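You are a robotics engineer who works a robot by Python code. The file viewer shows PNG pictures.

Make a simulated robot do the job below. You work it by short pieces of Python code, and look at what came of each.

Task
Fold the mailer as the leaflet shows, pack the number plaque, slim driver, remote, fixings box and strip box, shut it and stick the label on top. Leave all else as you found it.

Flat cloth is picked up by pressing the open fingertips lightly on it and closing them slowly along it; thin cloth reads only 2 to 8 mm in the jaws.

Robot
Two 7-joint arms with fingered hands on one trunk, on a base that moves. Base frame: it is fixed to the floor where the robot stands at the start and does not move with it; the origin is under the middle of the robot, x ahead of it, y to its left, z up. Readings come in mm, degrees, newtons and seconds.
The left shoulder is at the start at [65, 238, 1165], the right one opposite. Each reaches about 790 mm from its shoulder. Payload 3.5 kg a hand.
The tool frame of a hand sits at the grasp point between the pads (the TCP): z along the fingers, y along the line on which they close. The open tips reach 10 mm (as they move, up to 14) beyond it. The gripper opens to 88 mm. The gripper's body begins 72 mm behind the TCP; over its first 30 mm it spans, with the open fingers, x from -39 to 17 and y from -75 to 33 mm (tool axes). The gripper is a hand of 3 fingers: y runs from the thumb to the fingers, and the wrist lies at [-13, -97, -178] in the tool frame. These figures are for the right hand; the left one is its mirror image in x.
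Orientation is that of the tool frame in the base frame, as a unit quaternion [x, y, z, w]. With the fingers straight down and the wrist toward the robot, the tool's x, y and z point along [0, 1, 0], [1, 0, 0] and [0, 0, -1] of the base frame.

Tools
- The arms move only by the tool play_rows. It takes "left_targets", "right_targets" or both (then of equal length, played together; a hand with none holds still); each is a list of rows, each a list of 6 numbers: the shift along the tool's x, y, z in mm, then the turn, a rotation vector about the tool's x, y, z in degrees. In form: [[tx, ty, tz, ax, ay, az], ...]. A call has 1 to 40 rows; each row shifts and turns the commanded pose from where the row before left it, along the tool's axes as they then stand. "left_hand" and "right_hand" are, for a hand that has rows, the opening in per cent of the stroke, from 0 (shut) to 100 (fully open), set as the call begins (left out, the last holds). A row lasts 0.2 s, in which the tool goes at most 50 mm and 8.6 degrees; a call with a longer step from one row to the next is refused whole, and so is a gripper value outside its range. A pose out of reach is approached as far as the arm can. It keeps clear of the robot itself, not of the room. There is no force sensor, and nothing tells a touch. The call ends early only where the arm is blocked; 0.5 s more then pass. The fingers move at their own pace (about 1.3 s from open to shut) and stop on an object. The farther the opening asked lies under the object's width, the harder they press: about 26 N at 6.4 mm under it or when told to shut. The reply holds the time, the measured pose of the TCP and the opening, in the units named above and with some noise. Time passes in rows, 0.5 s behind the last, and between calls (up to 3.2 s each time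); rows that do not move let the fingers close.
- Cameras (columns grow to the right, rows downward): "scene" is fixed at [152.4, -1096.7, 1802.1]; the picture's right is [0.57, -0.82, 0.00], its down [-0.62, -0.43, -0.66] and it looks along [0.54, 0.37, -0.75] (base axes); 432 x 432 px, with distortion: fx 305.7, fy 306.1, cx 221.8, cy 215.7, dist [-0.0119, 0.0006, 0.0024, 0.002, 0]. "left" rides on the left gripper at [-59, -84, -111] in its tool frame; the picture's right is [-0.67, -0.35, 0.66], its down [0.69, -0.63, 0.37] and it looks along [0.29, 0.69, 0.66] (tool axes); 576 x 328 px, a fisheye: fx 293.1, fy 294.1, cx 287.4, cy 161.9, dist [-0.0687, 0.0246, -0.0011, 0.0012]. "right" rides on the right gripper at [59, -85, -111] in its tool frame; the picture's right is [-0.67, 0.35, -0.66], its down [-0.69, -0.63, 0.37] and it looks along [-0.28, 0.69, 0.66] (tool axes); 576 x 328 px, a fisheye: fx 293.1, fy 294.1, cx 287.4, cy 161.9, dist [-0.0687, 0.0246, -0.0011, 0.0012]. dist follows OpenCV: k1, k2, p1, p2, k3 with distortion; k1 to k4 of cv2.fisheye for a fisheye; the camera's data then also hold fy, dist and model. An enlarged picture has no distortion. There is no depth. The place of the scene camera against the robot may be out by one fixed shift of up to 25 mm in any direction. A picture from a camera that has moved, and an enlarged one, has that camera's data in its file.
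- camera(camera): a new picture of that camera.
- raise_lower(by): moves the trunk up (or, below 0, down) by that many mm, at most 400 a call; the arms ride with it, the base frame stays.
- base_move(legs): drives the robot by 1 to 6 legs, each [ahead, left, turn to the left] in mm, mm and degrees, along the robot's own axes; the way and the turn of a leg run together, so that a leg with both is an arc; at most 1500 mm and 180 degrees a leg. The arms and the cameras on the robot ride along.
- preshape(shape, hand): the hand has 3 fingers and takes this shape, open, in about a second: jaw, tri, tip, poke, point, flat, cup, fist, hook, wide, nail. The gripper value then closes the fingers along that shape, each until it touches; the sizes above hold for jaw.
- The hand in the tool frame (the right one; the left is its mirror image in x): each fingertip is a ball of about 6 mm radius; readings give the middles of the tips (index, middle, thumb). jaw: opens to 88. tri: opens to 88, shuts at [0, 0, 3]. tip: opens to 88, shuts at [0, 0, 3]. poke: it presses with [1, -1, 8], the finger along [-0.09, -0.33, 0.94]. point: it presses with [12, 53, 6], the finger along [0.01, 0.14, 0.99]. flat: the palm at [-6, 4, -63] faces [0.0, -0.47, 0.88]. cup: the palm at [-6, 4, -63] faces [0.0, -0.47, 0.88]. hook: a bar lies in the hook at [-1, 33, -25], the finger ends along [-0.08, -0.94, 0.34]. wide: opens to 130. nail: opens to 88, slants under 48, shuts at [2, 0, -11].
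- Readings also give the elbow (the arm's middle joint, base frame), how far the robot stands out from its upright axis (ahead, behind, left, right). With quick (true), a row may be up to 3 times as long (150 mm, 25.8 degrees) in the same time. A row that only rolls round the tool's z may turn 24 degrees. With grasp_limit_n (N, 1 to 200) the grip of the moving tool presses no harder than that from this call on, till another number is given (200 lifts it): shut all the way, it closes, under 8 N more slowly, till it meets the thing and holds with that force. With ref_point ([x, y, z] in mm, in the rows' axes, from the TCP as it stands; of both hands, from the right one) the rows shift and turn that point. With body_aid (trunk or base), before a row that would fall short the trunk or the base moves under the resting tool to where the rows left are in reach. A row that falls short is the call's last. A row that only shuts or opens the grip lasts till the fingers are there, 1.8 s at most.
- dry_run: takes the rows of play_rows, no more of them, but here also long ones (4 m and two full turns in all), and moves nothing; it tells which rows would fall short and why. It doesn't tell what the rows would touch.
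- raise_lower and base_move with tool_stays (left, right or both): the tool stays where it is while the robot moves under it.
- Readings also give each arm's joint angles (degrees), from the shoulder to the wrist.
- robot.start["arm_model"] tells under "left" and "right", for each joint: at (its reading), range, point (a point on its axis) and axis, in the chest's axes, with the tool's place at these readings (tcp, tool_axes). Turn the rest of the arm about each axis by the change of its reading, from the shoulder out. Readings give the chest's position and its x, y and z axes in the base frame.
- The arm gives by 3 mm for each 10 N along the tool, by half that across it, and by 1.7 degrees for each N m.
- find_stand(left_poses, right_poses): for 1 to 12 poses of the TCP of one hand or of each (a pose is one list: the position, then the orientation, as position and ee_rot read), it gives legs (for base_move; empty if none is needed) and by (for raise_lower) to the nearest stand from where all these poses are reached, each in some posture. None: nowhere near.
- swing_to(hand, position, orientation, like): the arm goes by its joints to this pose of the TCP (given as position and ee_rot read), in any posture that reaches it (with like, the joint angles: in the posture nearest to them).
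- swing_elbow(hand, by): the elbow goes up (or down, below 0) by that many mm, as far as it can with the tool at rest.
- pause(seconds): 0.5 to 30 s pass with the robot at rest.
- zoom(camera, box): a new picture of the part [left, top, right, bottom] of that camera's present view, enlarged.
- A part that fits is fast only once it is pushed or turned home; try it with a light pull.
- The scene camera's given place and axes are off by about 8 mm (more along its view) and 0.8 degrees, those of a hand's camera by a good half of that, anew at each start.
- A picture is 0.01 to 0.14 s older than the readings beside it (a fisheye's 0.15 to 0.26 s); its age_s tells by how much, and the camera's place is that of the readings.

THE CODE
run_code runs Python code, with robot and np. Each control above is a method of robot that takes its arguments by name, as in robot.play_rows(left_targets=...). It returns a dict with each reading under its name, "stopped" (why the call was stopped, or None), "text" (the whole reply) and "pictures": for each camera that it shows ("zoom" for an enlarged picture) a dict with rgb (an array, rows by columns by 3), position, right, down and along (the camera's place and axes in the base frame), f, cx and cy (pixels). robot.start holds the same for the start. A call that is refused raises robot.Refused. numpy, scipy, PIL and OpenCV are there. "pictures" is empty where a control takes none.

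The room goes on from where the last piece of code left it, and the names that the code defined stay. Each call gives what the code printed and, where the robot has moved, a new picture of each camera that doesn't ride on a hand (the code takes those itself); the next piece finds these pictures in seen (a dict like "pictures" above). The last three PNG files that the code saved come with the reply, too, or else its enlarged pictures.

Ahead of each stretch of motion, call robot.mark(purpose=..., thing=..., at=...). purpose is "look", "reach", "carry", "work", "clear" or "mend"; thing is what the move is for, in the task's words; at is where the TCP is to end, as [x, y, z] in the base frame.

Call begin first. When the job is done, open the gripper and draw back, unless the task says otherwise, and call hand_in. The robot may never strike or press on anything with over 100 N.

Request:
begin()

```text
The code runs in /workdir/runs/start0.
clock: 0.0
left_position: [561.9, 53.9, 1009.5]
left_ee_rot: [0.708, 0.707, 0.001, -0.002]
left_gripper_width: 87.9
left_shape: jaw
left_fingertips: [[-4.9, 48.9, 2.1], [8.9, 50.7, 3.2], [0.5, -50.1, 1.6]]
left_joint angles: [56.8, -15.1, 3.8, 96.8, 29.1, -134.6, 58.6]
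left_elbow: [273.8, 119.8, 980.8]
right_position: [452.1, -312.7, 1008.7]
right_ee_rot: [0.708, 0.706, -0.001, -0.001]
right_gripper_width: 87.3
right_shape: jaw
right_fingertips: [[5.2, 48.9, 1.1], [-9.2, 50.1, 3.4], [0.0, -50.2, 1.1]]
right_joint angles: [59.9, 96.9, -50.9, 130.1, 86.0, -71.9, 80.3]
right_elbow: [148.0, -521.8, 1219.8]
trunk travel left (down, up): [-239.0, 216.0]
robot x, y, heading: [1.2, -0.8, 0.0]
stands out: [626.0, 252.0, 316.0, 597.0]
chest position: [10.7, -2.1, 1162.2]
chest axes: [[0.9919, 0.0002, -0.1267], [0.0, 1.0, 0.0016], [0.1267, -0.0016, 0.9919]]
at 0 s; pictures: scene
```

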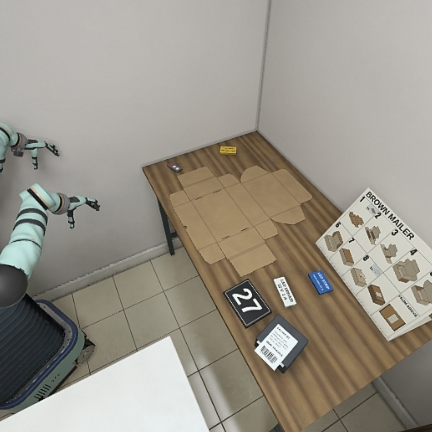

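```python
from PIL import Image
import numpy as np, json
print({k:v for k,v in robot.start.items() if k not in ('pictures',)})
def save(rgb,name): Image.fromarray(rgb).save(name)
r=robot.zoom(camera='scene',box=[305,180,432,345])
p=r['pictures']['zoom']; print(p['rgb'].shape,{k:v for k,v in p.items() if k!='rgb'})
save(p['rgb'],'a.png')
r=robot.zoom(camera='scene',box=[150,130,320,300]);save(r['pictures']['zoom']['rgb'],'b.png')
r=robot.zoom(camera='scene',box=[210,250,350,390]);save(r['pictures']['zoom']['rgb'],'c.png')
```

```text
{'stopped': None, 'text': 'clock: 0.0\nleft_position: [561.9, 53.9, 1009.5]\nleft_ee_rot: [0.708, 0.707, 0.001, -0.002]\nleft_gripper_width: 87.9\nleft_shape: jaw\nleft_fingertips: [[-4.9, 48.9, 2.1], [8.9, 50.7, 3.2], [0.5, -50.1, 1.6]]\nleft_joint angles: [56.8, -15.1, 3.8, 96.8, 29.1, -134.6, 58.6]\nleft_elbow: [273.8, 119.8, 980.8]\nright_position: [452.1, -312.7, 1008.7]\nright_ee_rot: [0.708, 0.706, -0.001, -0.001]\nright_gripper_width: 87.3\nright_shape: jaw\nright_fingertips: [[5.2, 48.9, 1.1], [-9.2, 50.1, 3.4], [0.0, -50.2, 1.1]]\nright_joint angles: [59.9, 96.9, -50.9, 130.1, 86.0, -71.9, 80.3]\nright_elbow: [148.0, -521.8, 1219.8]\ntrunk travel left (down, up): [-239.0, 216.0]\nrobot x, y, heading: [1.2, -0.8, 0.0]\nstands out: [626.0, 252.0, 316.0, 597.0]\nchest position: [10.7, -2.1, 1162.2]\nchest axes: [[0.9919, 0.0002, -0.1267], [0.0, 1.0, 0.0016], [0.1267, -0.0016, 0.9919]]', 'clock': 0.0, 'left_position': [561.9, 53.9, 1009.5], 'left_ee_rot': [0.708, 0.707, 0.001, -0.002], 'left_gripper_width': 87.9, 'left_shape': 'jaw', 'left_fingertips': [[-4.9, 48.9, 2.1], [8.9, 50.7, 3.2], [0.5, -50.1, 1.6]], 'left_joint angles': [56.8, -15.1, 3.8, 96.8, 29.1, -134.6, 58.6], 'left_elbow': [273.8, 119.8, 980.8], 'right_position': [452.1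, -312.7, 1008.7], 'right_ee_rot': [0.708, 0.706, -0.001, -0.001], 'right_gripper_width': 87.3, 'right_shape': 'jaw', 'right_fingertips': [[5.2, 48.9, 1.1], [-9.2, 50.1, 3.4], [0.0, -50.2, 1.1]], 'right_joint angles': [59.9, 96.9, -50.9, 130.1, 86.0, -71.9, 80.3], 'right_elbow': [148.0, -521.8, 1219.8], 'trunk travel left (down, up)': [-239.0, 216.0], 'robot x, y, heading': [1.2, -0.8, 0.0], 'stands out': [626.0, 252.0, 316.0, 597.0], 'chest position': [10.7, -2.1, 1162.2], 'chest axes': [[0.9919, 0.0002, -0.1267], [0.0, 1.0, 0.0016], [0.1267, -0.0016, 0.9919]], 'arm_model': {'left': {'at': [56.77, -15.05, 3.83, 96.8, 29.13, -134.63, 58.61], 'range': [[-66.0, 170.0], [-23.0, 147.0], [-147.0, 147.0], [2.0, 144.0], [-164.0, 164.0], [-164.0, 164.0], [-172.0, 172.0]], 'point': [[36.6, 174.9, 0.6], [53.3, 239.6, 9.2], [117.3, 205.8, -44.9], [283.4, 121.7, -147.9], [350.2, 97.5, -83.4], [444.7, 70.2, 84.3], [483.2, 70.2, 44.9]], 'axis': [[0.0006, -0.9558, -0.294], [0.5458, -0.246, 0.801], [-0.7091, 0.3738, 0.5979], [-0.4091, -0.9087, 0.0829], [-0.4864, 0.1403, -0.8624], [-0.8781, -0.4515, -0.1582], [-0.699, 0.0012, 0.7151]], 'slides': [False, False, False, False, False, False, False], 'tcp': [563.5, 57.3, -79.7], 'tool_axes': [[-0.0003, 1.0, -0.0019], [0.9918, 0.0005, 0.1279], [0.1279, -0.0019, -0.9918]]}, 'right': {'at': [59.92, 96.93, -50.85, 130.1, 86.02, -71.95, 80.3], 'range': [[-66.0, 170.0], [-23.0, 147.0], [-147.0, 147.0], [2.0, 144.0], [-164.0, 164.0], [-164.0, 164.0], [-172.0, 172.0]], 'point': [[36.6, -171.1, 1.2], [53.7, -235.6, 10.8], [67.6, -322.9, 29.6], [128.1, -521.3, 76.7], [209.0, -469.8, 79.5], [335.0, -322.0, 71.1], [373.4, -322.1, 31.8]], 'axis': [[-0.001, -0.9549, 0.297], [-0.4989, -0.2569, -0.8277], [0.1534, -0.9661, 0.2075], [-0.1516, 0.1845, 0.9711],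 [0.6482, 0.7603, -0.0432], [0.9597, -0.1467, 0.2396], [0.6993, -0.0021, -0.7149]], 'slides': [False, False, False, False, False, False, False], 'tcp': [453.9, -309.7, -92.8], 'tool_axes': [[0.0012, 1.0, -0.0017], [0.9917, -0.001, 0.1282], [0.1282, -0.0019, -0.9917]]}}}
(432, 432, 3) {'position': array([  152.4, -1096.7,  1802.1]), 'right': array([ 0.5676, -0.8233,  0.    ]), 'down': array([-0.6188, -0.4266, -0.6596]), 'along': array([ 0.5431,  0.3744, -0.7516]), 'f': 799.8, 'cx': -163.1, 'cy': 94.4, 'age_s': 0.113}
at 0 s; pictures: a.png, b.png, c.png
```

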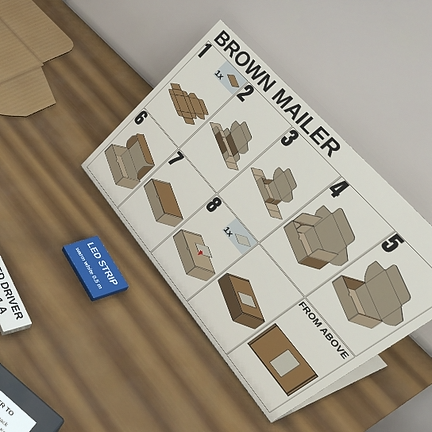

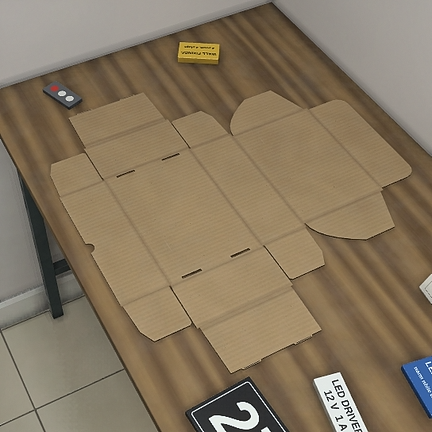

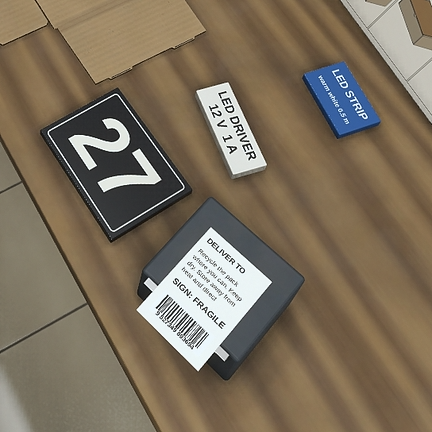

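```python
import cv2
def zoom(cam,box):
    return robot.zoom(camera=cam,box=[int(b) for b in box])['pictures']['zoom']
def proj(p,X):
    X=np.asarray(X,float); d=X-p['position']
    x=d@p['right']; y=d@p['down']; z=d@p['along']
    return np.stack([p['f']*x/z+p['cx'],p['f']*y/z+p['cy']],-1)
def ray(p,u,v):
    d=p['right']*(u-p['cx'])/p['f']+p['down']*(v-p['cy'])/p['f']+p['along']
    return d/np.linalg.norm(d)
def hitz(p,u,v,z):
    d=ray(p,u,v); return p['position']+d*(z-p['position'][2])/d[2]
print({k:v for k,v in robot.start['pictures']['scene'].items() if k!='rgb'})
pl=zoom('scene',[305,180,432,345])
# leaflet plane homography mosaics
tiles=[]
for y0 in range(180,330,45):
    for x0 in (305,335,360):
        tiles.append(zoom('scene',[x0,y0,x0+72,y0+72]))
print([(round(t['f']),round(t['cx']),round(t['cy'])) for t in tiles])
def mosaic(tiles,rays):
    H,W=rays.shape[:2]
    acc=np.zeros((H,W,3));w=np.zeros((H,W))
    for t in tiles:
        x=rays@t['right'];y=rays@t['down'];z=rays@t['along']
        u=(t['f']*x/z+t['cx']).astype(np.float32);v=(t['f']*y/z+t['cy']).astype(np.float32)
        h_,w_=t['rgb'].shape[:2]
        im=cv2.remap(t['rgb'],u,v,cv2.INTER_CUBIC)
        ww=np.clip(np.minimum(np.minimum(u,w_-1-u),np.minimum(v,h_-1-v)),0,30)
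        acc+=im*ww[...,None];w+=ww
    return (acc/np.maximum(w,1e-6)[...,None]).astype(np.uint8)
src=np.float32([[220,20],[470,215],[272,422],[81,165]])
Wd,Hd=1500,1000
Hm=cv2.getPerspectiveTransform(np.float32([[0,0],[Wd,0],[Wd,Hd],[0,Hd]]),src)
uu,vv=np.meshgrid(np.arange(Wd),np.arange(Hd))
q=np.stack([uu,vv,np.ones_like(uu)],-1)@Hm.T;q=q[...,:2]/q[...,2:]
rays=pl['right']*((q[...,0:1]-pl['cx'])/pl['f'])+pl['down']*((q[...,1:2]-pl['cy'])/pl['f'])+pl['along']
leaf=mosaic(tiles,rays);save(leaf,'a.png')
```

```text
{'position': array([  152.4, -1096.7,  1802.1]), 'right': array([ 0.5676, -0.8233,  0.    ]), 'down': array([-0.6188, -0.4266, -0.6596]), 'along': array([ 0.5431,  0.3744, -0.7516]), 'f': 305.7, 'cx': 221.8, 'cy': 215.7, 'fy': 306.1, 'dist': array([-0.0119,  0.0006,  0.0024,  0.002 ,  0.    ]), 'model': 'radial', 'age_s': 0.113}
[(1828, -497, 215), (1826, -676, 216), (1820, -822, 216), (1833, -498, -54), (1826, -675, -53), (1822, -823, -52), (1833, -498, -324), (1828, -676, -322), (1824, -824, -321), (1830, -497, -592), (1826, -675, -591), (1822, -823, -589)]
at 0 s; pictures: a.png
```

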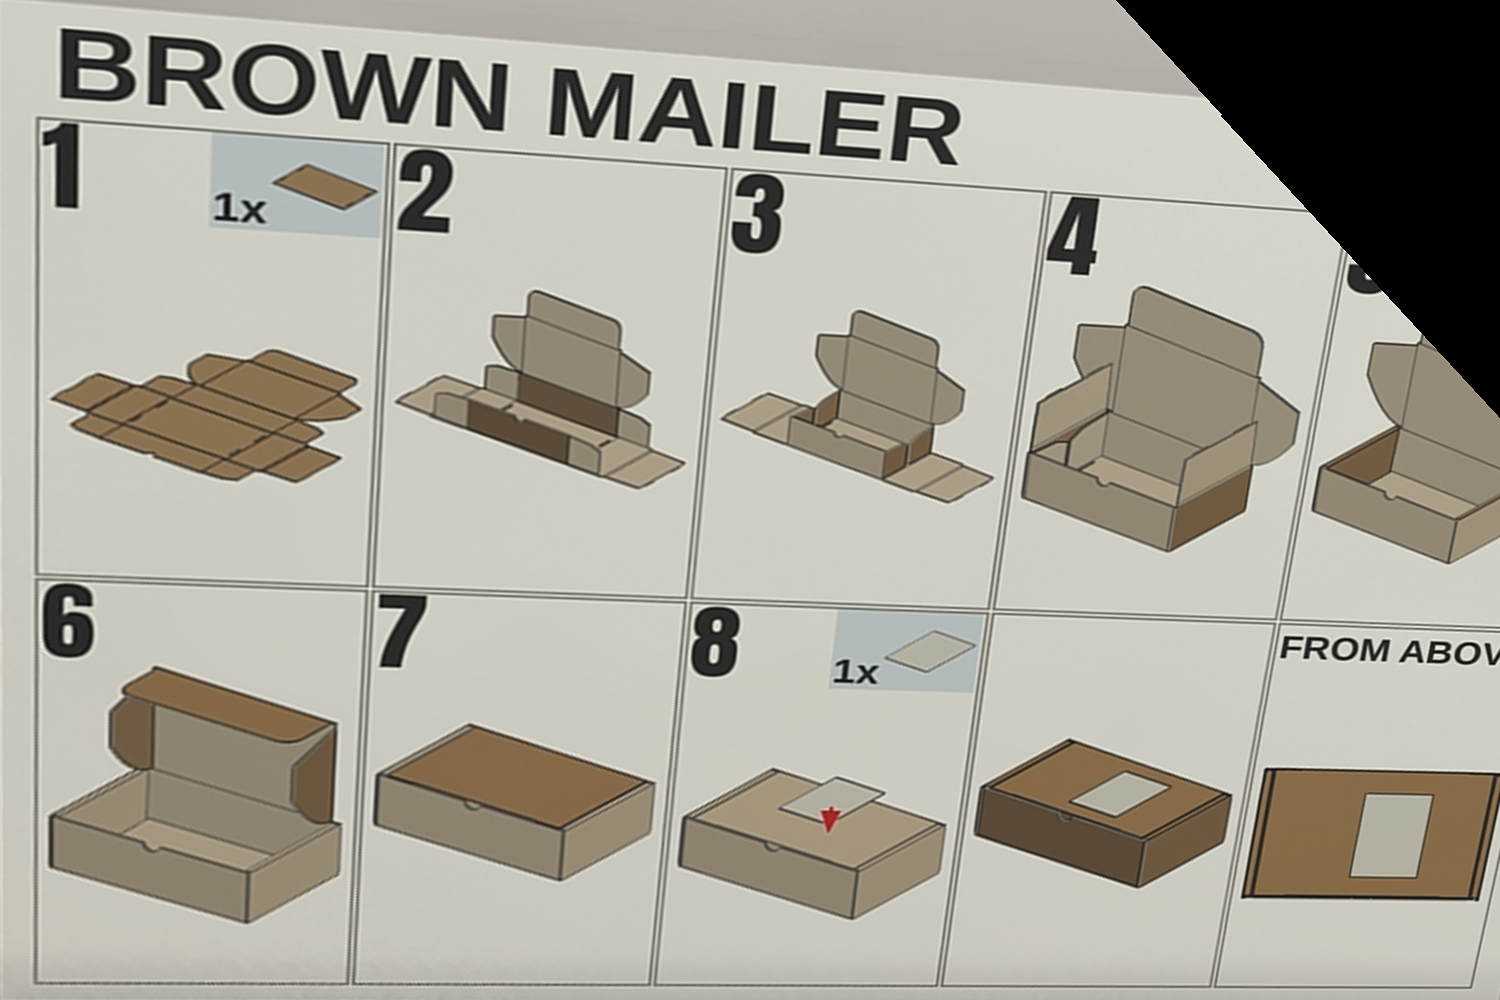

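```python
cl=robot.camera(camera='left')['pictures']['left']; cr=robot.camera(camera='right')['pictures']['right']
print({k:v for k,v in cl.items() if k!='rgb'});print({k:v for k,v in cr.items() if k!='rgb'})
save(cv2.resize(cl['rgb'],None,fx=2,fy=2,interpolation=cv2.INTER_CUBIC),'a.png');save(cv2.resize(cr['rgb'],None,fx=2,fy=2,interpolation=cv2.INTER_CUBIC),'b.png')
tiles+= [zoom('scene',[360,y0,432,y0+72]) for y0 in (240,270)]
P=np.float32([[37,118],[1345,213],[1472,988],[36,984]])
Pq=cv2.perspectiveTransform(np.float32([[[37,118],[1280,622],[1215,986],[36,984]]]),Hm)[0]
cw=290;ch=400
Hm2=cv2.getPerspectiveTransform(np.float32([[20,100],[20+4*cw,100+ch],[20+4*cw,100+2*ch],[20,100+2*ch]]),Pq)
uu,vv=np.meshgrid(np.arange(1500),np.arange(950))
q=np.stack([uu,vv,np.ones_like(uu)],-1)@Hm2.T;q=q[...,:2]/q[...,2:]
rays=pl['right']*((q[...,0:1]-pl['cx'])/pl['f'])+pl['down']*((q[...,1:2]-pl['cy'])/pl['f'])+pl['along']
leaf=mosaic(tiles,rays);save(leaf,'c.png')
```

```text
{'position': array([ 478.9,   -3.9, 1119.7]), 'right': array([-0.35  , -0.6684, -0.6564]), 'down': array([-0.63  ,  0.6865, -0.3631]), 'along': array([ 0.6932,  0.2865, -0.6614]), 'f': 293.1, 'cx': 287.4, 'cy': 161.9, 'fy': 294.1, 'dist': array([-0.0687,  0.0246, -0.0011,  0.0012]), 'model': 'fisheye', 'age_s': 0.179}
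{'position': array([ 366.9, -255.3, 1119.7]), 'right': array([ 0.3478, -0.6719,  0.6538]), 'down': array([-0.6305, -0.6837, -0.3673]), 'along': array([ 0.6938, -0.2846, -0.6615]), 'f': 293.1, 'cx': 287.4, 'cy': 161.9, 'fy': 294.1, 'dist': array([-0.0687,  0.0246, -0.0011,  0.0012]), 'model': 'fisheye', 'age_s': 0.235}
at 0 s; pictures: a.png, b.png, c.png
```

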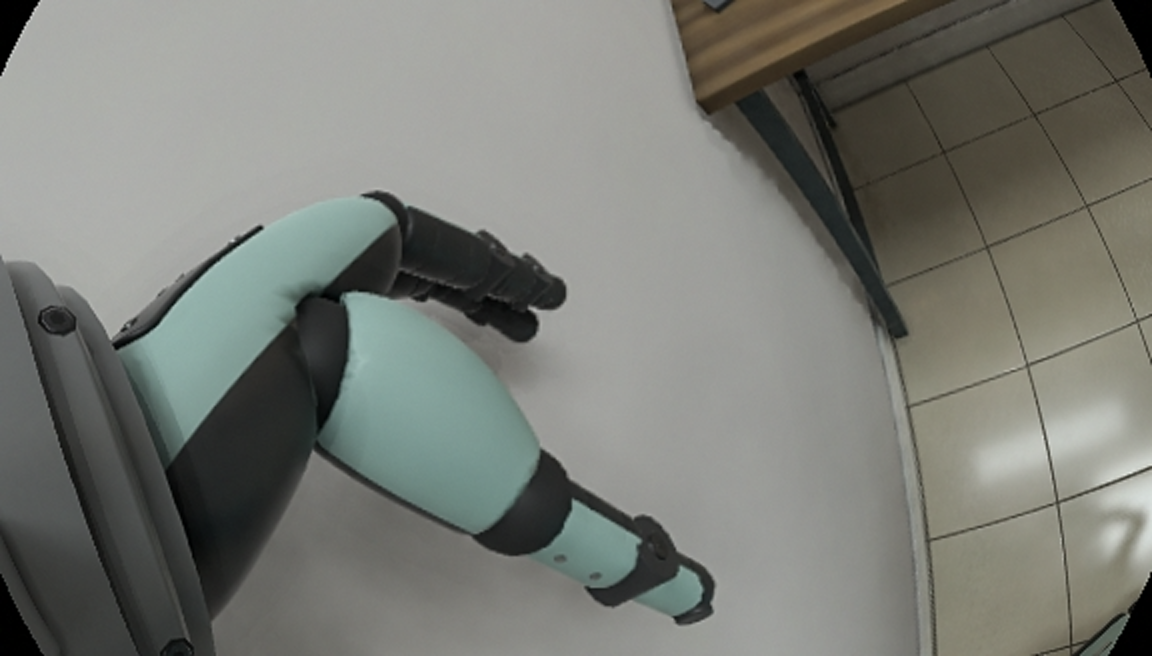

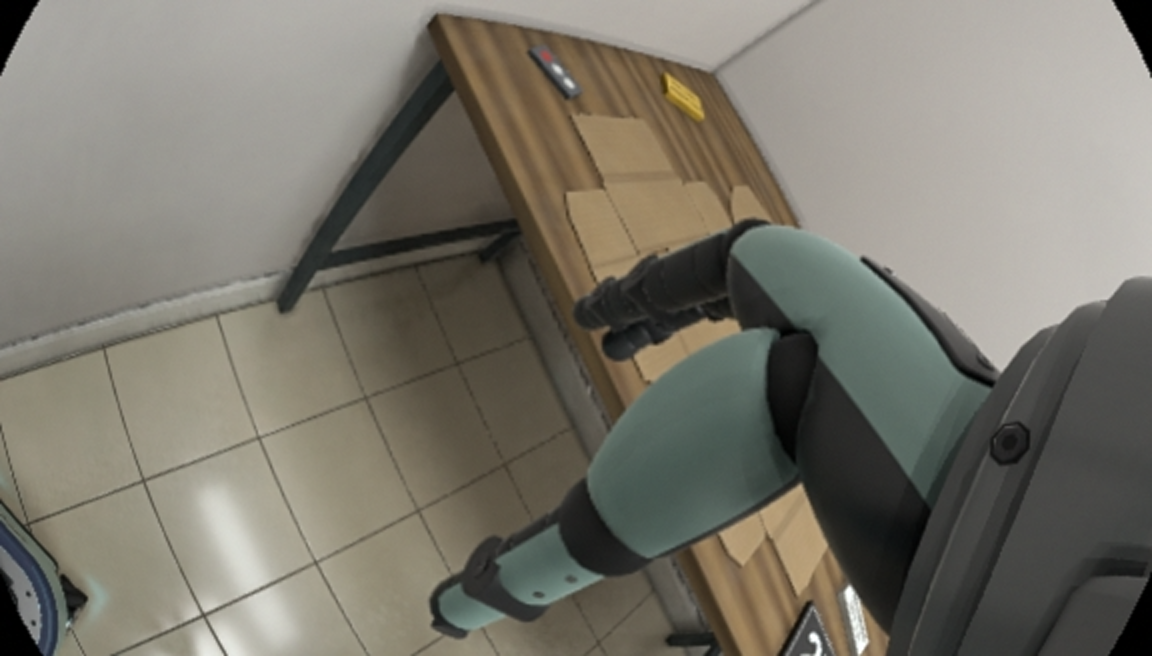

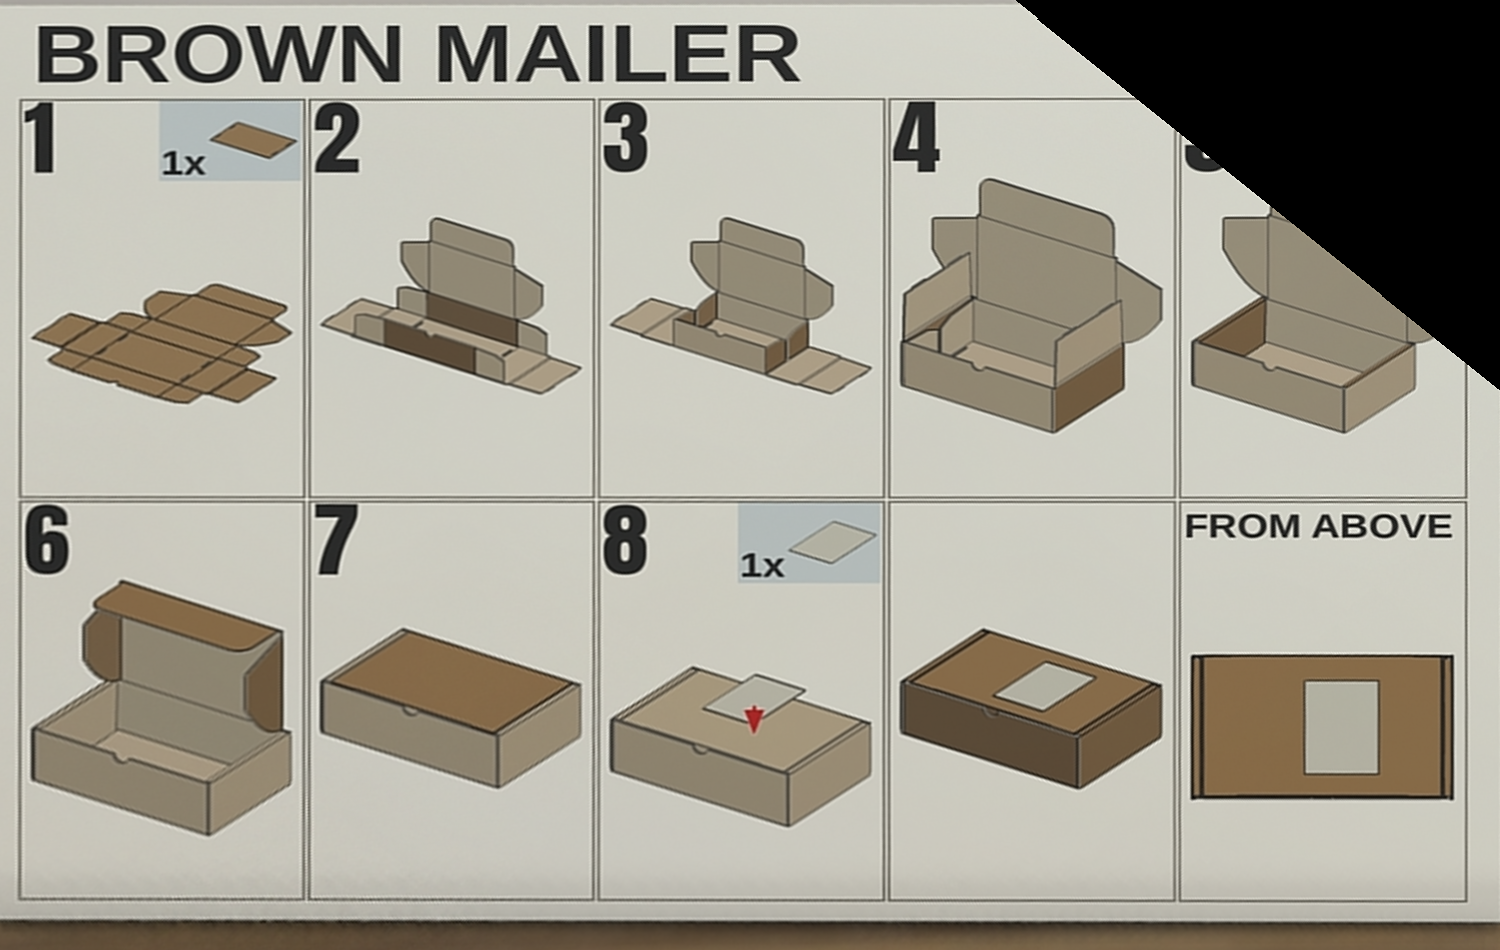

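```python
z1=zoom('right',[200,0,380,180]); z2=zoom('scene',[135,140,225,230]); z3=zoom('left',[320,0,420,100])
def up(im,s=2): return cv2.resize(im,None,fx=s,fy=s,interpolation=cv2.INTER_CUBIC)
for z,n in((z1,'a'),(z2,'b'),(z3,'c')):
    print(z['rgb'].shape,{k:v for k,v in z.items() if k!='rgb'}); save(up(z['rgb']),n+'.png')
```

```text
(576, 576, 3) {'position': array([ 366.9, -255.3, 1119.7]), 'right': array([ 0.3478, -0.6719,  0.6538]), 'down': array([-0.6305, -0.6837, -0.3673]), 'along': array([ 0.6938, -0.2846, -0.6615]), 'f': 784.0, 'cx': 278.7, 'cy': 521.5, 'age_s': 0.235}
(432, 432, 3) {'position': array([  152.4, -1096.7,  1802.1]), 'right': array([ 0.5676, -0.8233,  0.    ]), 'down': array([-0.6188, -0.4266, -0.6596]), 'along': array([ 0.5431,  0.3744, -0.7516]), 'f': 1460.0, 'cx': 416.7, 'cy': 363.2, 'age_s': 0.113}
(576, 576, 3) {'position': array([ 478.9,   -3.9, 1119.7]), 'right': array([-0.35  , -0.6684, -0.6564]), 'down': array([-0.63  ,  0.6865, -0.3631]), 'along': array([ 0.6932,  0.2865, -0.6614]), 'f': 1193.8, 'cx': -122.3, 'cy': 832.9, 'age_s': 0.179}
at 0 s; pictures: a.png, b.png, c.png
```

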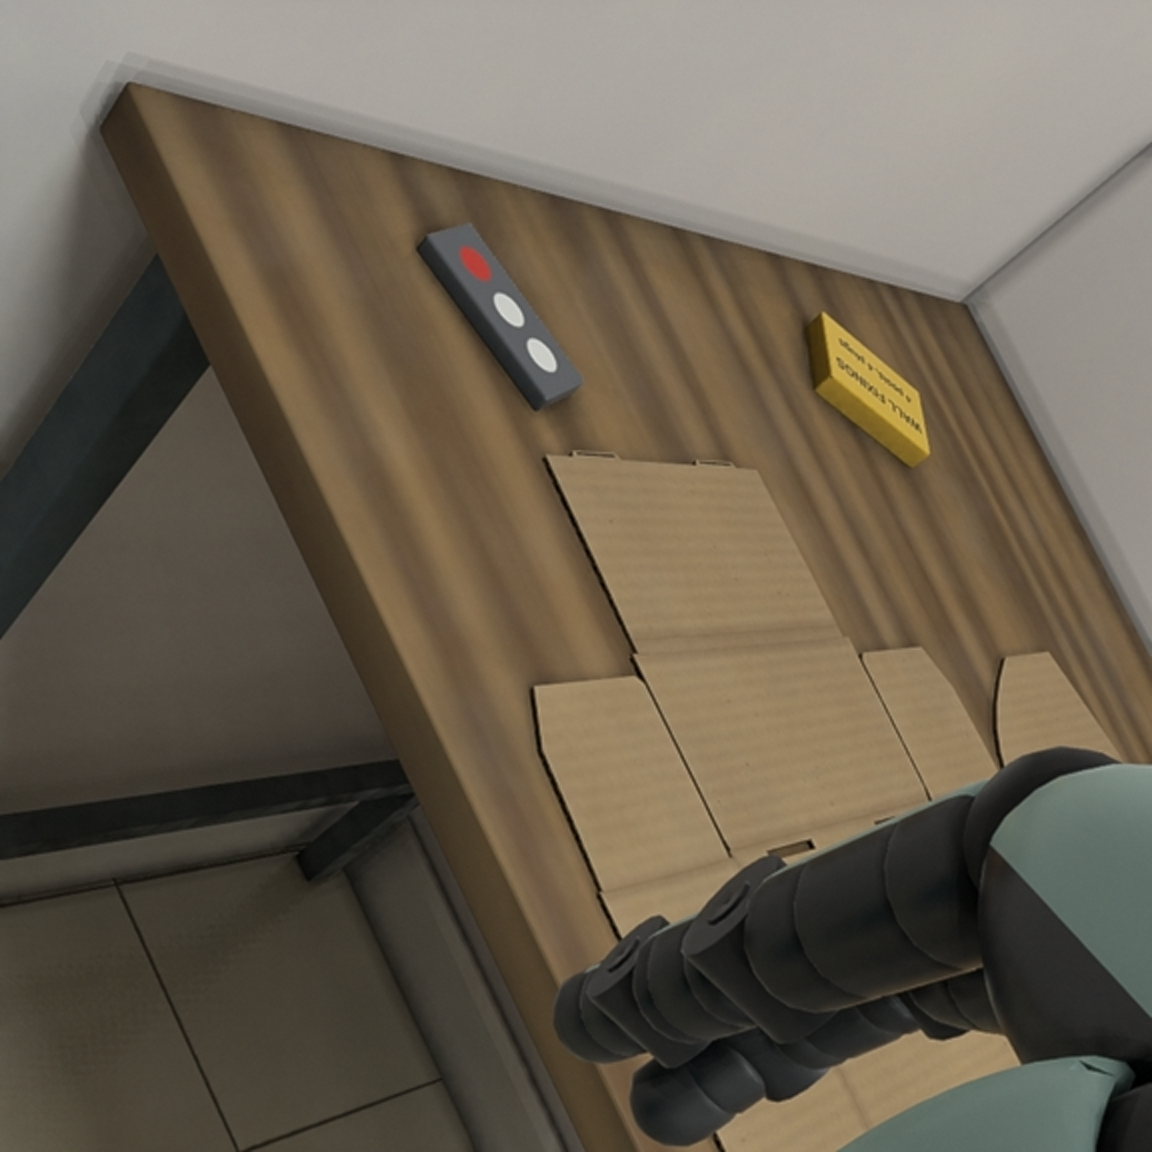

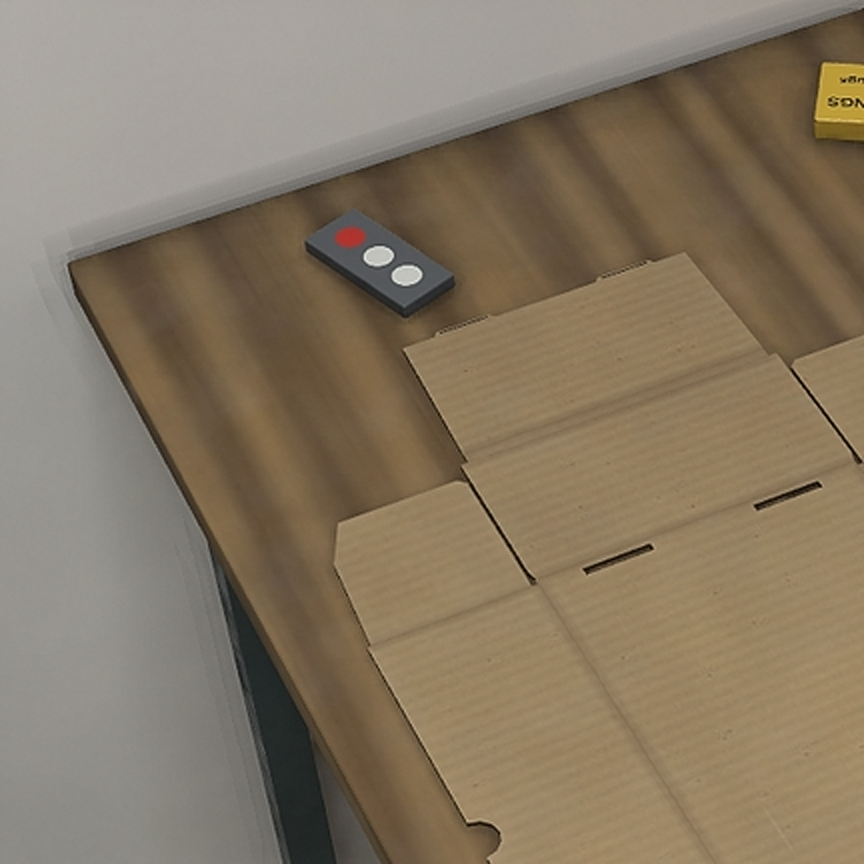

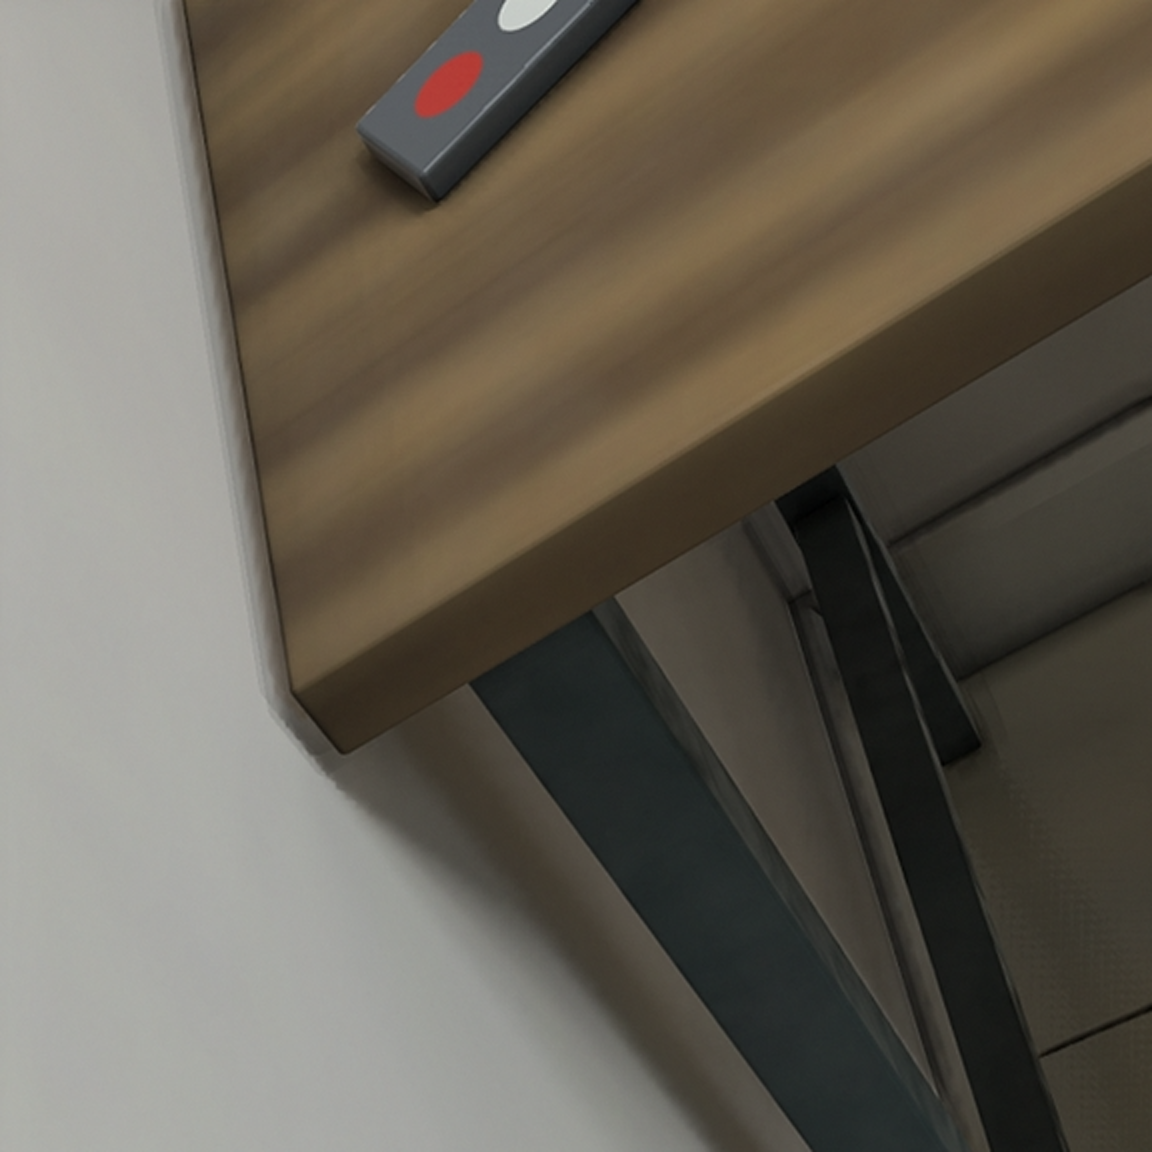

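```python
def tri(obs):
    A=np.zeros((3,3));b=np.zeros(3)
    for p,u,v in obs:
        d=ray(p,u,v);M=np.eye(3)-np.outer(d,d);A+=M;b+=M@p['position']
    X=np.linalg.solve(A,b)
    res=[round(float(np.linalg.norm(np.cross(X-p['position'],ray(p,u,v)))),1) for p,u,v in obs]
    return X.round(1),res
h=lambda a:(a+0.5)/2-0.5
O=lambda p,u,v:(p,h(u),h(v))
print('corner',tri([O(z1,131,83),O(z3,293,694)]),tri([O(z1,131,83),O(z2,68,264)]),tri([O(z3,293,694),O(z2,68,264)]))
print('red',tri([O(z1,476,264),O(z3,449,85)]),tri([O(z1,476,264),O(z2,350,237)]),tri([O(z3,449,85),O(z2,350,237)]))
print(tri([O(z1,547,456),O(z2,404,349)]),tri([O(z1,756,470),O(z2,686,253)]),tri([O(z1,535,687),O(z2,338,522)]),tri([O(z1,600,893),O(z2,369,648)]))
```

```text
corner (array([925.8, -77. , 775.6]), [3.9, 3.9]) (array([918.4, -73.9, 784.6]), [9.0, 9.0]) (array([915.8, -74.4, 792.8]), [3.9, 3.9])
red (array([1016.7, -197. ,  788.1]), [4.9, 4.9]) (array([1012.7, -191.8,  793.7]), [9.3, 9.3]) (array([1009.6, -192.4,  802.5]), [4.0, 4.0])
(array([ 965.9, -266.5,  786.9]), [8.3, 8.3]) (array([1110.2, -342.1,  787.1]), [9.0, 9.0]) (array([ 849.8, -320.8,  787. ]), [7.5, 7.5]) (array([ 796.6, -385.1,  784.7]), [6.3, 6.3])
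at 0 s; pictures: none, as the robot has not moved
```

```python
def scene_tiles(x0,y0,x1,y1,step=56,size=72):
    T=[]
    for y in np.arange(y0,y1-size+step,step):
        for x in np.arange(x0,x1-size+step,step):
            xx=min(x,432-size);yy=min(y,432-size)
            T.append(zoom('scene',[xx,yy,xx+size,yy+size]))
    return T
T0=scene_tiles(135,120,432,432)
print(len(T0))
def topview(tiles,org,ang,z,ur,vr,s=1.0,grid=50):
    # u = ahead (picture up), v = left (picture left)
    c,sn=np.cos(np.radians(ang)),np.sin(np.radians(ang))
    us=np.arange(ur[1],ur[0],-1/s);vs=np.arange(vr[1],vr[0],-1/s)
    V,U=np.meshgrid(vs,us)
    X=np.stack([org[0]+c*U-sn*V,org[1]+sn*U+c*V,np.full_like(U,z)],-1)
    im=mosaic(tiles,X-tiles[0]['position']).copy()
    if grid:
        for u in np.arange(np.ceil(ur[0]/grid)*grid,ur[1],grid):
            r_=int((ur[1]-u)*s); cv2.putText(im,str(int(u)),(2,r_-2),0,0.4,(255,255,0),1)
            for v in np.arange(np.ceil(vr[0]/grid)*grid,vr[1],grid):
                c_=int((vr[1]-v)*s); cv2.drawMarker(im,(c_,r_),(0,255,255),cv2.MARKER_CROSS,5,1)
        for v in np.arange(np.ceil(vr[0]/grid)*grid,vr[1],grid):
            cv2.putText(im,str(int(v)),(int((vr[1]-v)*s)-10,12),0,0.35,(255,255,0),1)
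    return im
im=topview(T0,(0,0),-28,786,(800,1550),(-1100,450),1.0);save(im,'a.png')
```

```text
36
at 0 s; pictures: a.png
```

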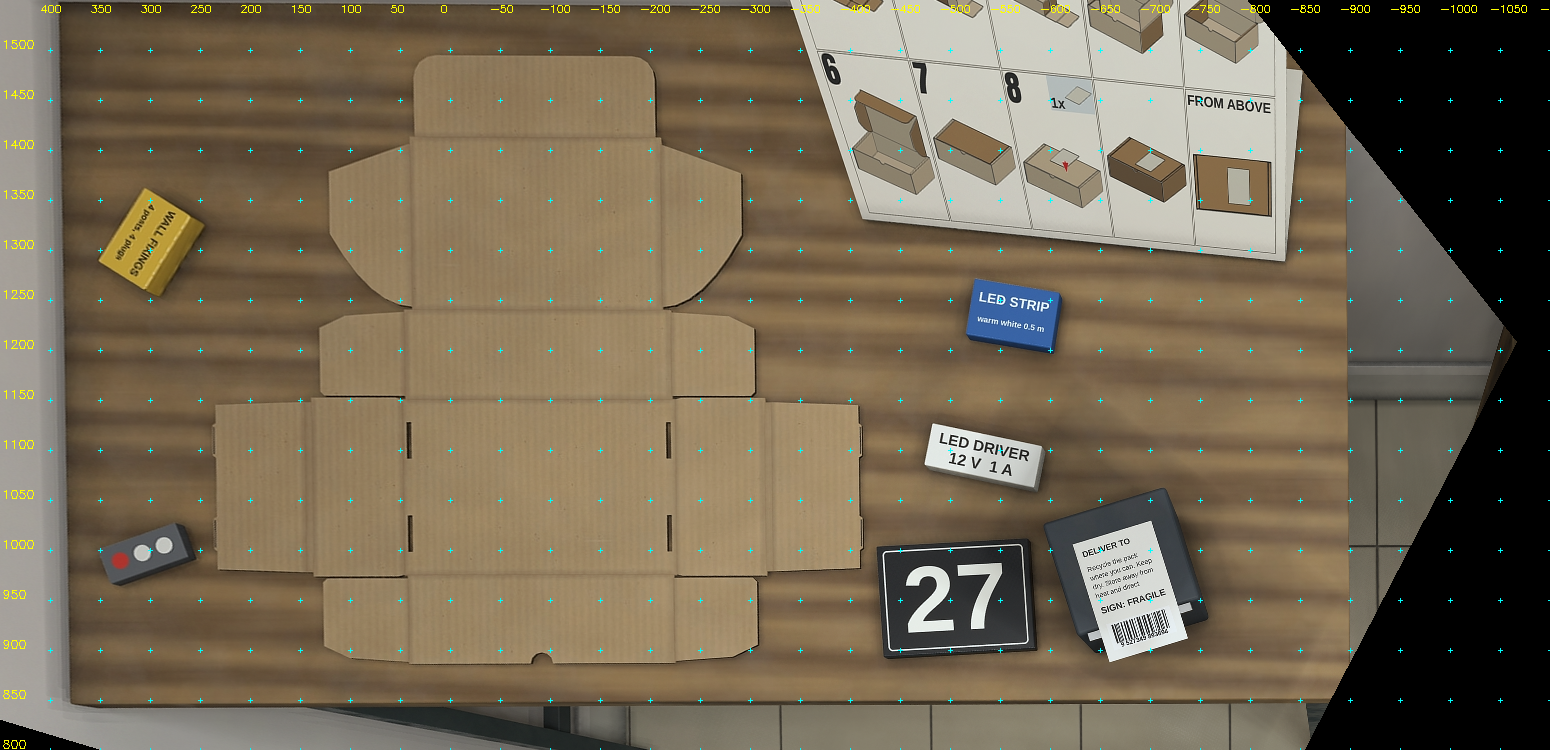

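```python
save(up(zoom('scene',[0,100,220,432])['rgb']),'a.png')
save(up(zoom('scene',[245,305,317,377])['rgb']),'b.png')
im=topview(T0,(0,0),-28,786,(870,1510),(-430,250),2.0,grid=0);save(im,'c.png')
S0=zoom('scene',[0,0,432,432])
u,v=proj(S0,np.array([0,0,0.])); print(u,v)
print(hitz(S0,170,337,750),hitz(S0,170,337,900),hitz(S0,210,430,750),hitz(S0,0,418,750))
for uv in [(86,335),(75,300),(60,385),(93,345)]: print(hitz(S0,*uv,200))
```

```text
45.971520115623036 363.0428061461775
[ 356.64262669 -734.03297552  750.        ] [ 327.52334715 -785.73913812  900.        ] [  222.46546221 -1003.09205391   750.        ] [-103.84013228 -478.87007701  750.        ]
[ 219.9628095  -173.00529866  200.        ]
[313.44863585  39.76029914 200.        ]
[  -3.95393712 -263.06433141  200.        ]
[ 207.10094455 -244.36851584  200.        ]
at 0 s; pictures: a.png, b.png, c.png
```

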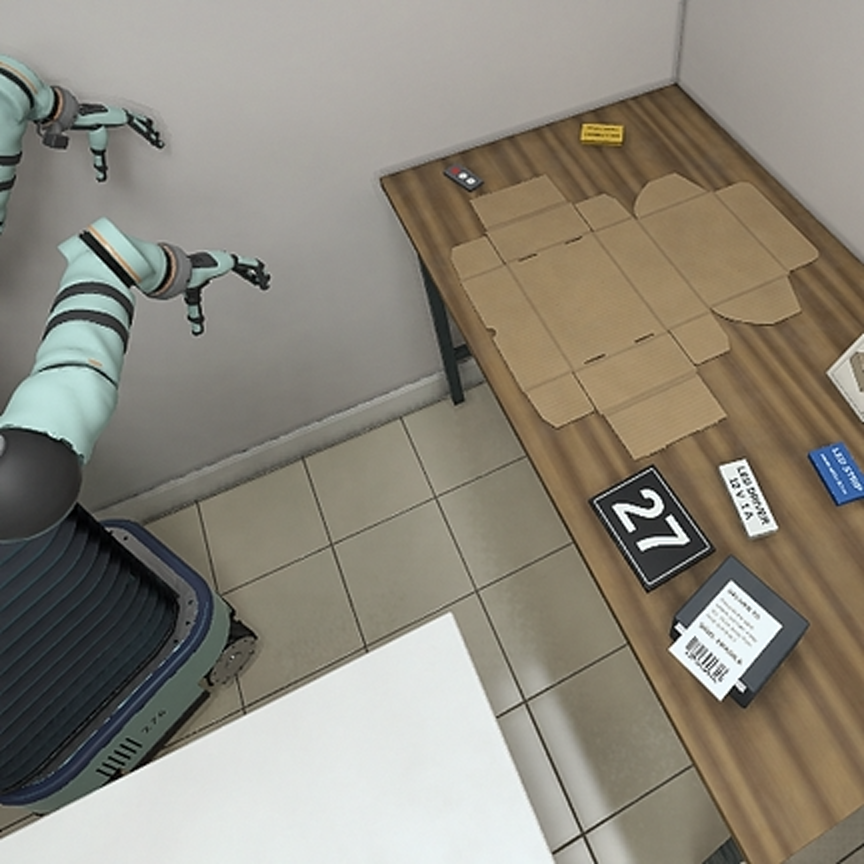

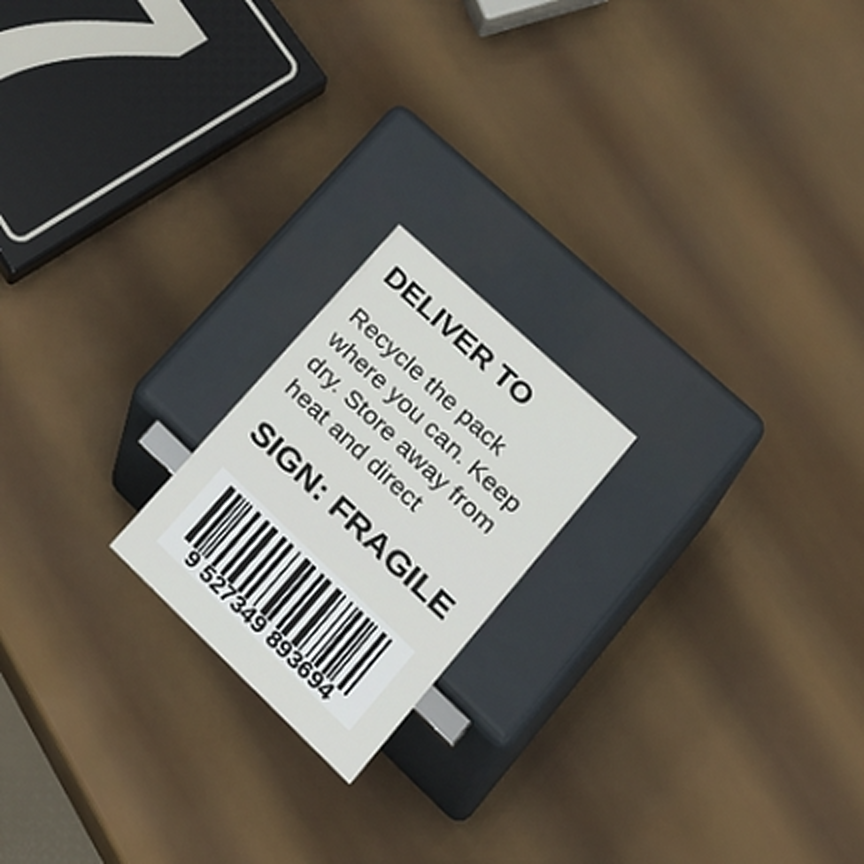

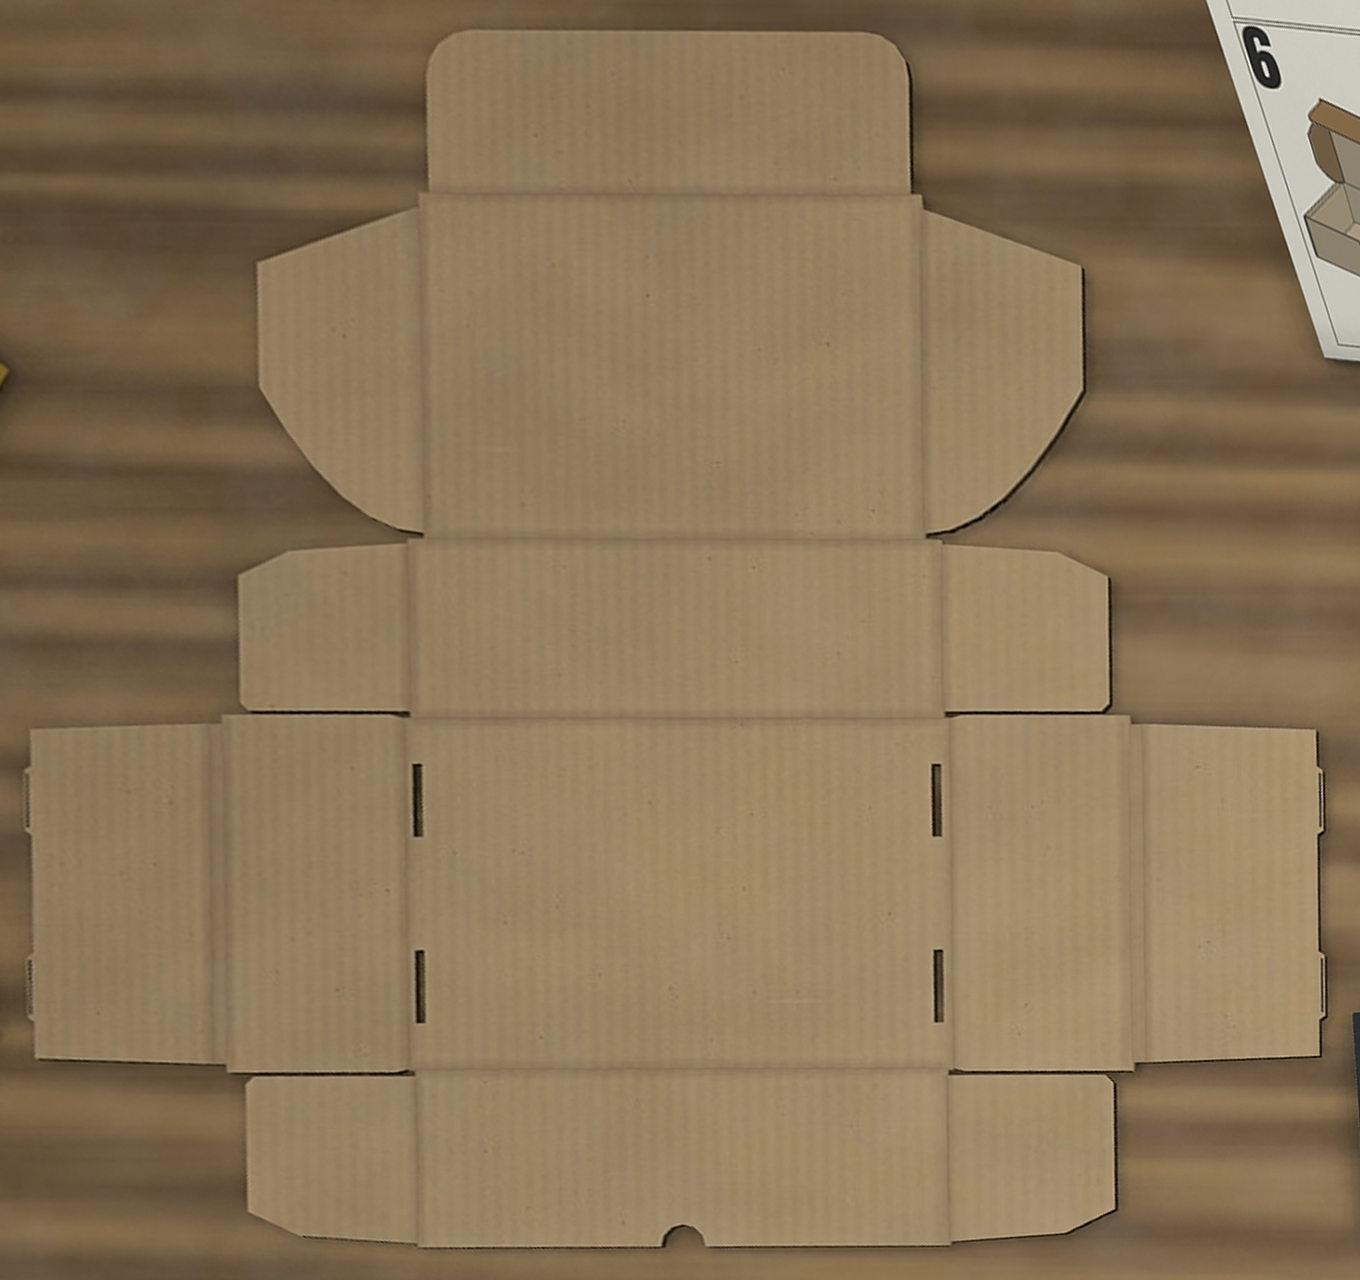

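```python
from scipy.spatial.transform import Rotation as Rot, Slerp
from scipy.optimize import least_squares
np.set_printoptions(suppress=True,precision=1,linewidth=160)
TA=-28.0
RT=Rot.from_euler('z',TA,degrees=True).as_matrix()
toB=lambda p:(RT@np.asarray(p,float).T).T
toT=lambda p:(RT.T@np.asarray(p,float).T).T
R0=np.array([[0,1,0],[1,0,0],[0,0,-1.]]).T
def rx(a,ax): return Rot.from_euler(ax,a,degrees=True).as_matrix()
def ori(yaw=0,pitch=0,roll=0): return rx(yaw,'z')@rx(-pitch,'y')@rx(roll,'x')@R0
def ypr(R):
    e=Rot.from_matrix(R@R0.T).as_euler('ZYX',degrees=True); return np.array([e[0],-e[1],e[2]])
def pose7(p,R): return [float(x) for x in toB(p)]+[float(x) for x in Rot.from_matrix(RT@R).as_quat()]
ST=robot.start
def meas(h,s=None):
    s=s or ST
    return toT(s[h+'_position']), RT.T@Rot.from_quat(s[h+'_ee_rot']).as_matrix()
AM=robot.start['arm_model']
def fk(h,q,s=None,chest=None):
    m=AM[h]; R=np.eye(3); t=np.zeros(3); pts=[]
    for i in range(7):
        P=np.array(m['point'][i]); ax=np.array(m['axis'][i]); ax=ax/np.linalg.norm(ax)
        pts.append(R@P+t)
        Ri=Rot.from_rotvec(ax*np.radians(q[i]-m['at'][i])).as_matrix()
        t=R@(P-Ri@P)+t; R=R@Ri
    pts.append(R@np.array(m['tcp'])+t); Rt=R@np.array(m['tool_axes']).T
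    if chest is None:
        s=s or ST; chest=(toT(s['chest position']),RT.T@np.array(s['chest axes']).T)
    return np.array(pts)@chest[1].T+chest[0], chest[1]@Rt
for hh in('left','right'):
    P,R=fk(hh,ST[hh+'_joint angles']); print(hh,P[-1],meas(hh)[0],ypr(R),P[3],toT(ST[hh+'_elbow']), np.linalg.norm(P[3]-P[1]),np.linalg.norm(P[5]-P[3]))
def fs(L,Rr):
    kw={}
    if L: kw['left_poses']=[pose7(*x) for x in L]
    if Rr: kw['right_poses']=[pose7(*x) for x in Rr]
    return robot.find_stand(**kw)['text']
print(fs([((1063,-40,790),ori(-60))],[((887,-160,795),ori(15,25))]))
print(fs([((1063,-40,790),ori(-60))],[((1412,-220,795),ori(15,0))]))
print(fs([((1063,-40,790),ori(-60))],[((887,-160,795),ori(15,25)),((1412,-220,795),ori(15,0))]))
print(fs([((1063,-40,790),ori(-60))],[((887,-160,795),ori(15,25)),((1300,-220,795),ori(15,0))]))
save(up(zoom('scene',[0,125,72,197])['rgb']),'a.png');save(up(zoom('scene',[35,170,107,242])['rgb']),'b.png')
```

```text
left [ 468.2  311.1 1012.2] [ 470.8  311.4 1009.5] [28.   0.1 -0. ] [184.9 233.8 979.9] [185.5 234.3 980.8] 302.52322454244853 287.36865977780127
right [ 542.7  -64.1 1011.7] [ 546.   -63.8 1008.7] [28.  0.  0.] [ 376.1 -392.9 1221.1] [ 375.6 -391.2 1219.8] 302.49408692910725 287.3253901788047
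legs: [[300.0, -300.0, 0.0], [0.0, 0.0, -30.0]]
by: -200.0
legs: [[600.0, -300.0, 0.0]]
by: -100.0
legs: [[600.0, -300.0, 0.0], [0.0, 0.0, 15.0]]
by: -100.0
legs: [[525.0, -375.0, 0.0], [0.0, 0.0, -15.0]]
by: 0.0
at 0 s; pictures: scene, a.png, b.png
```

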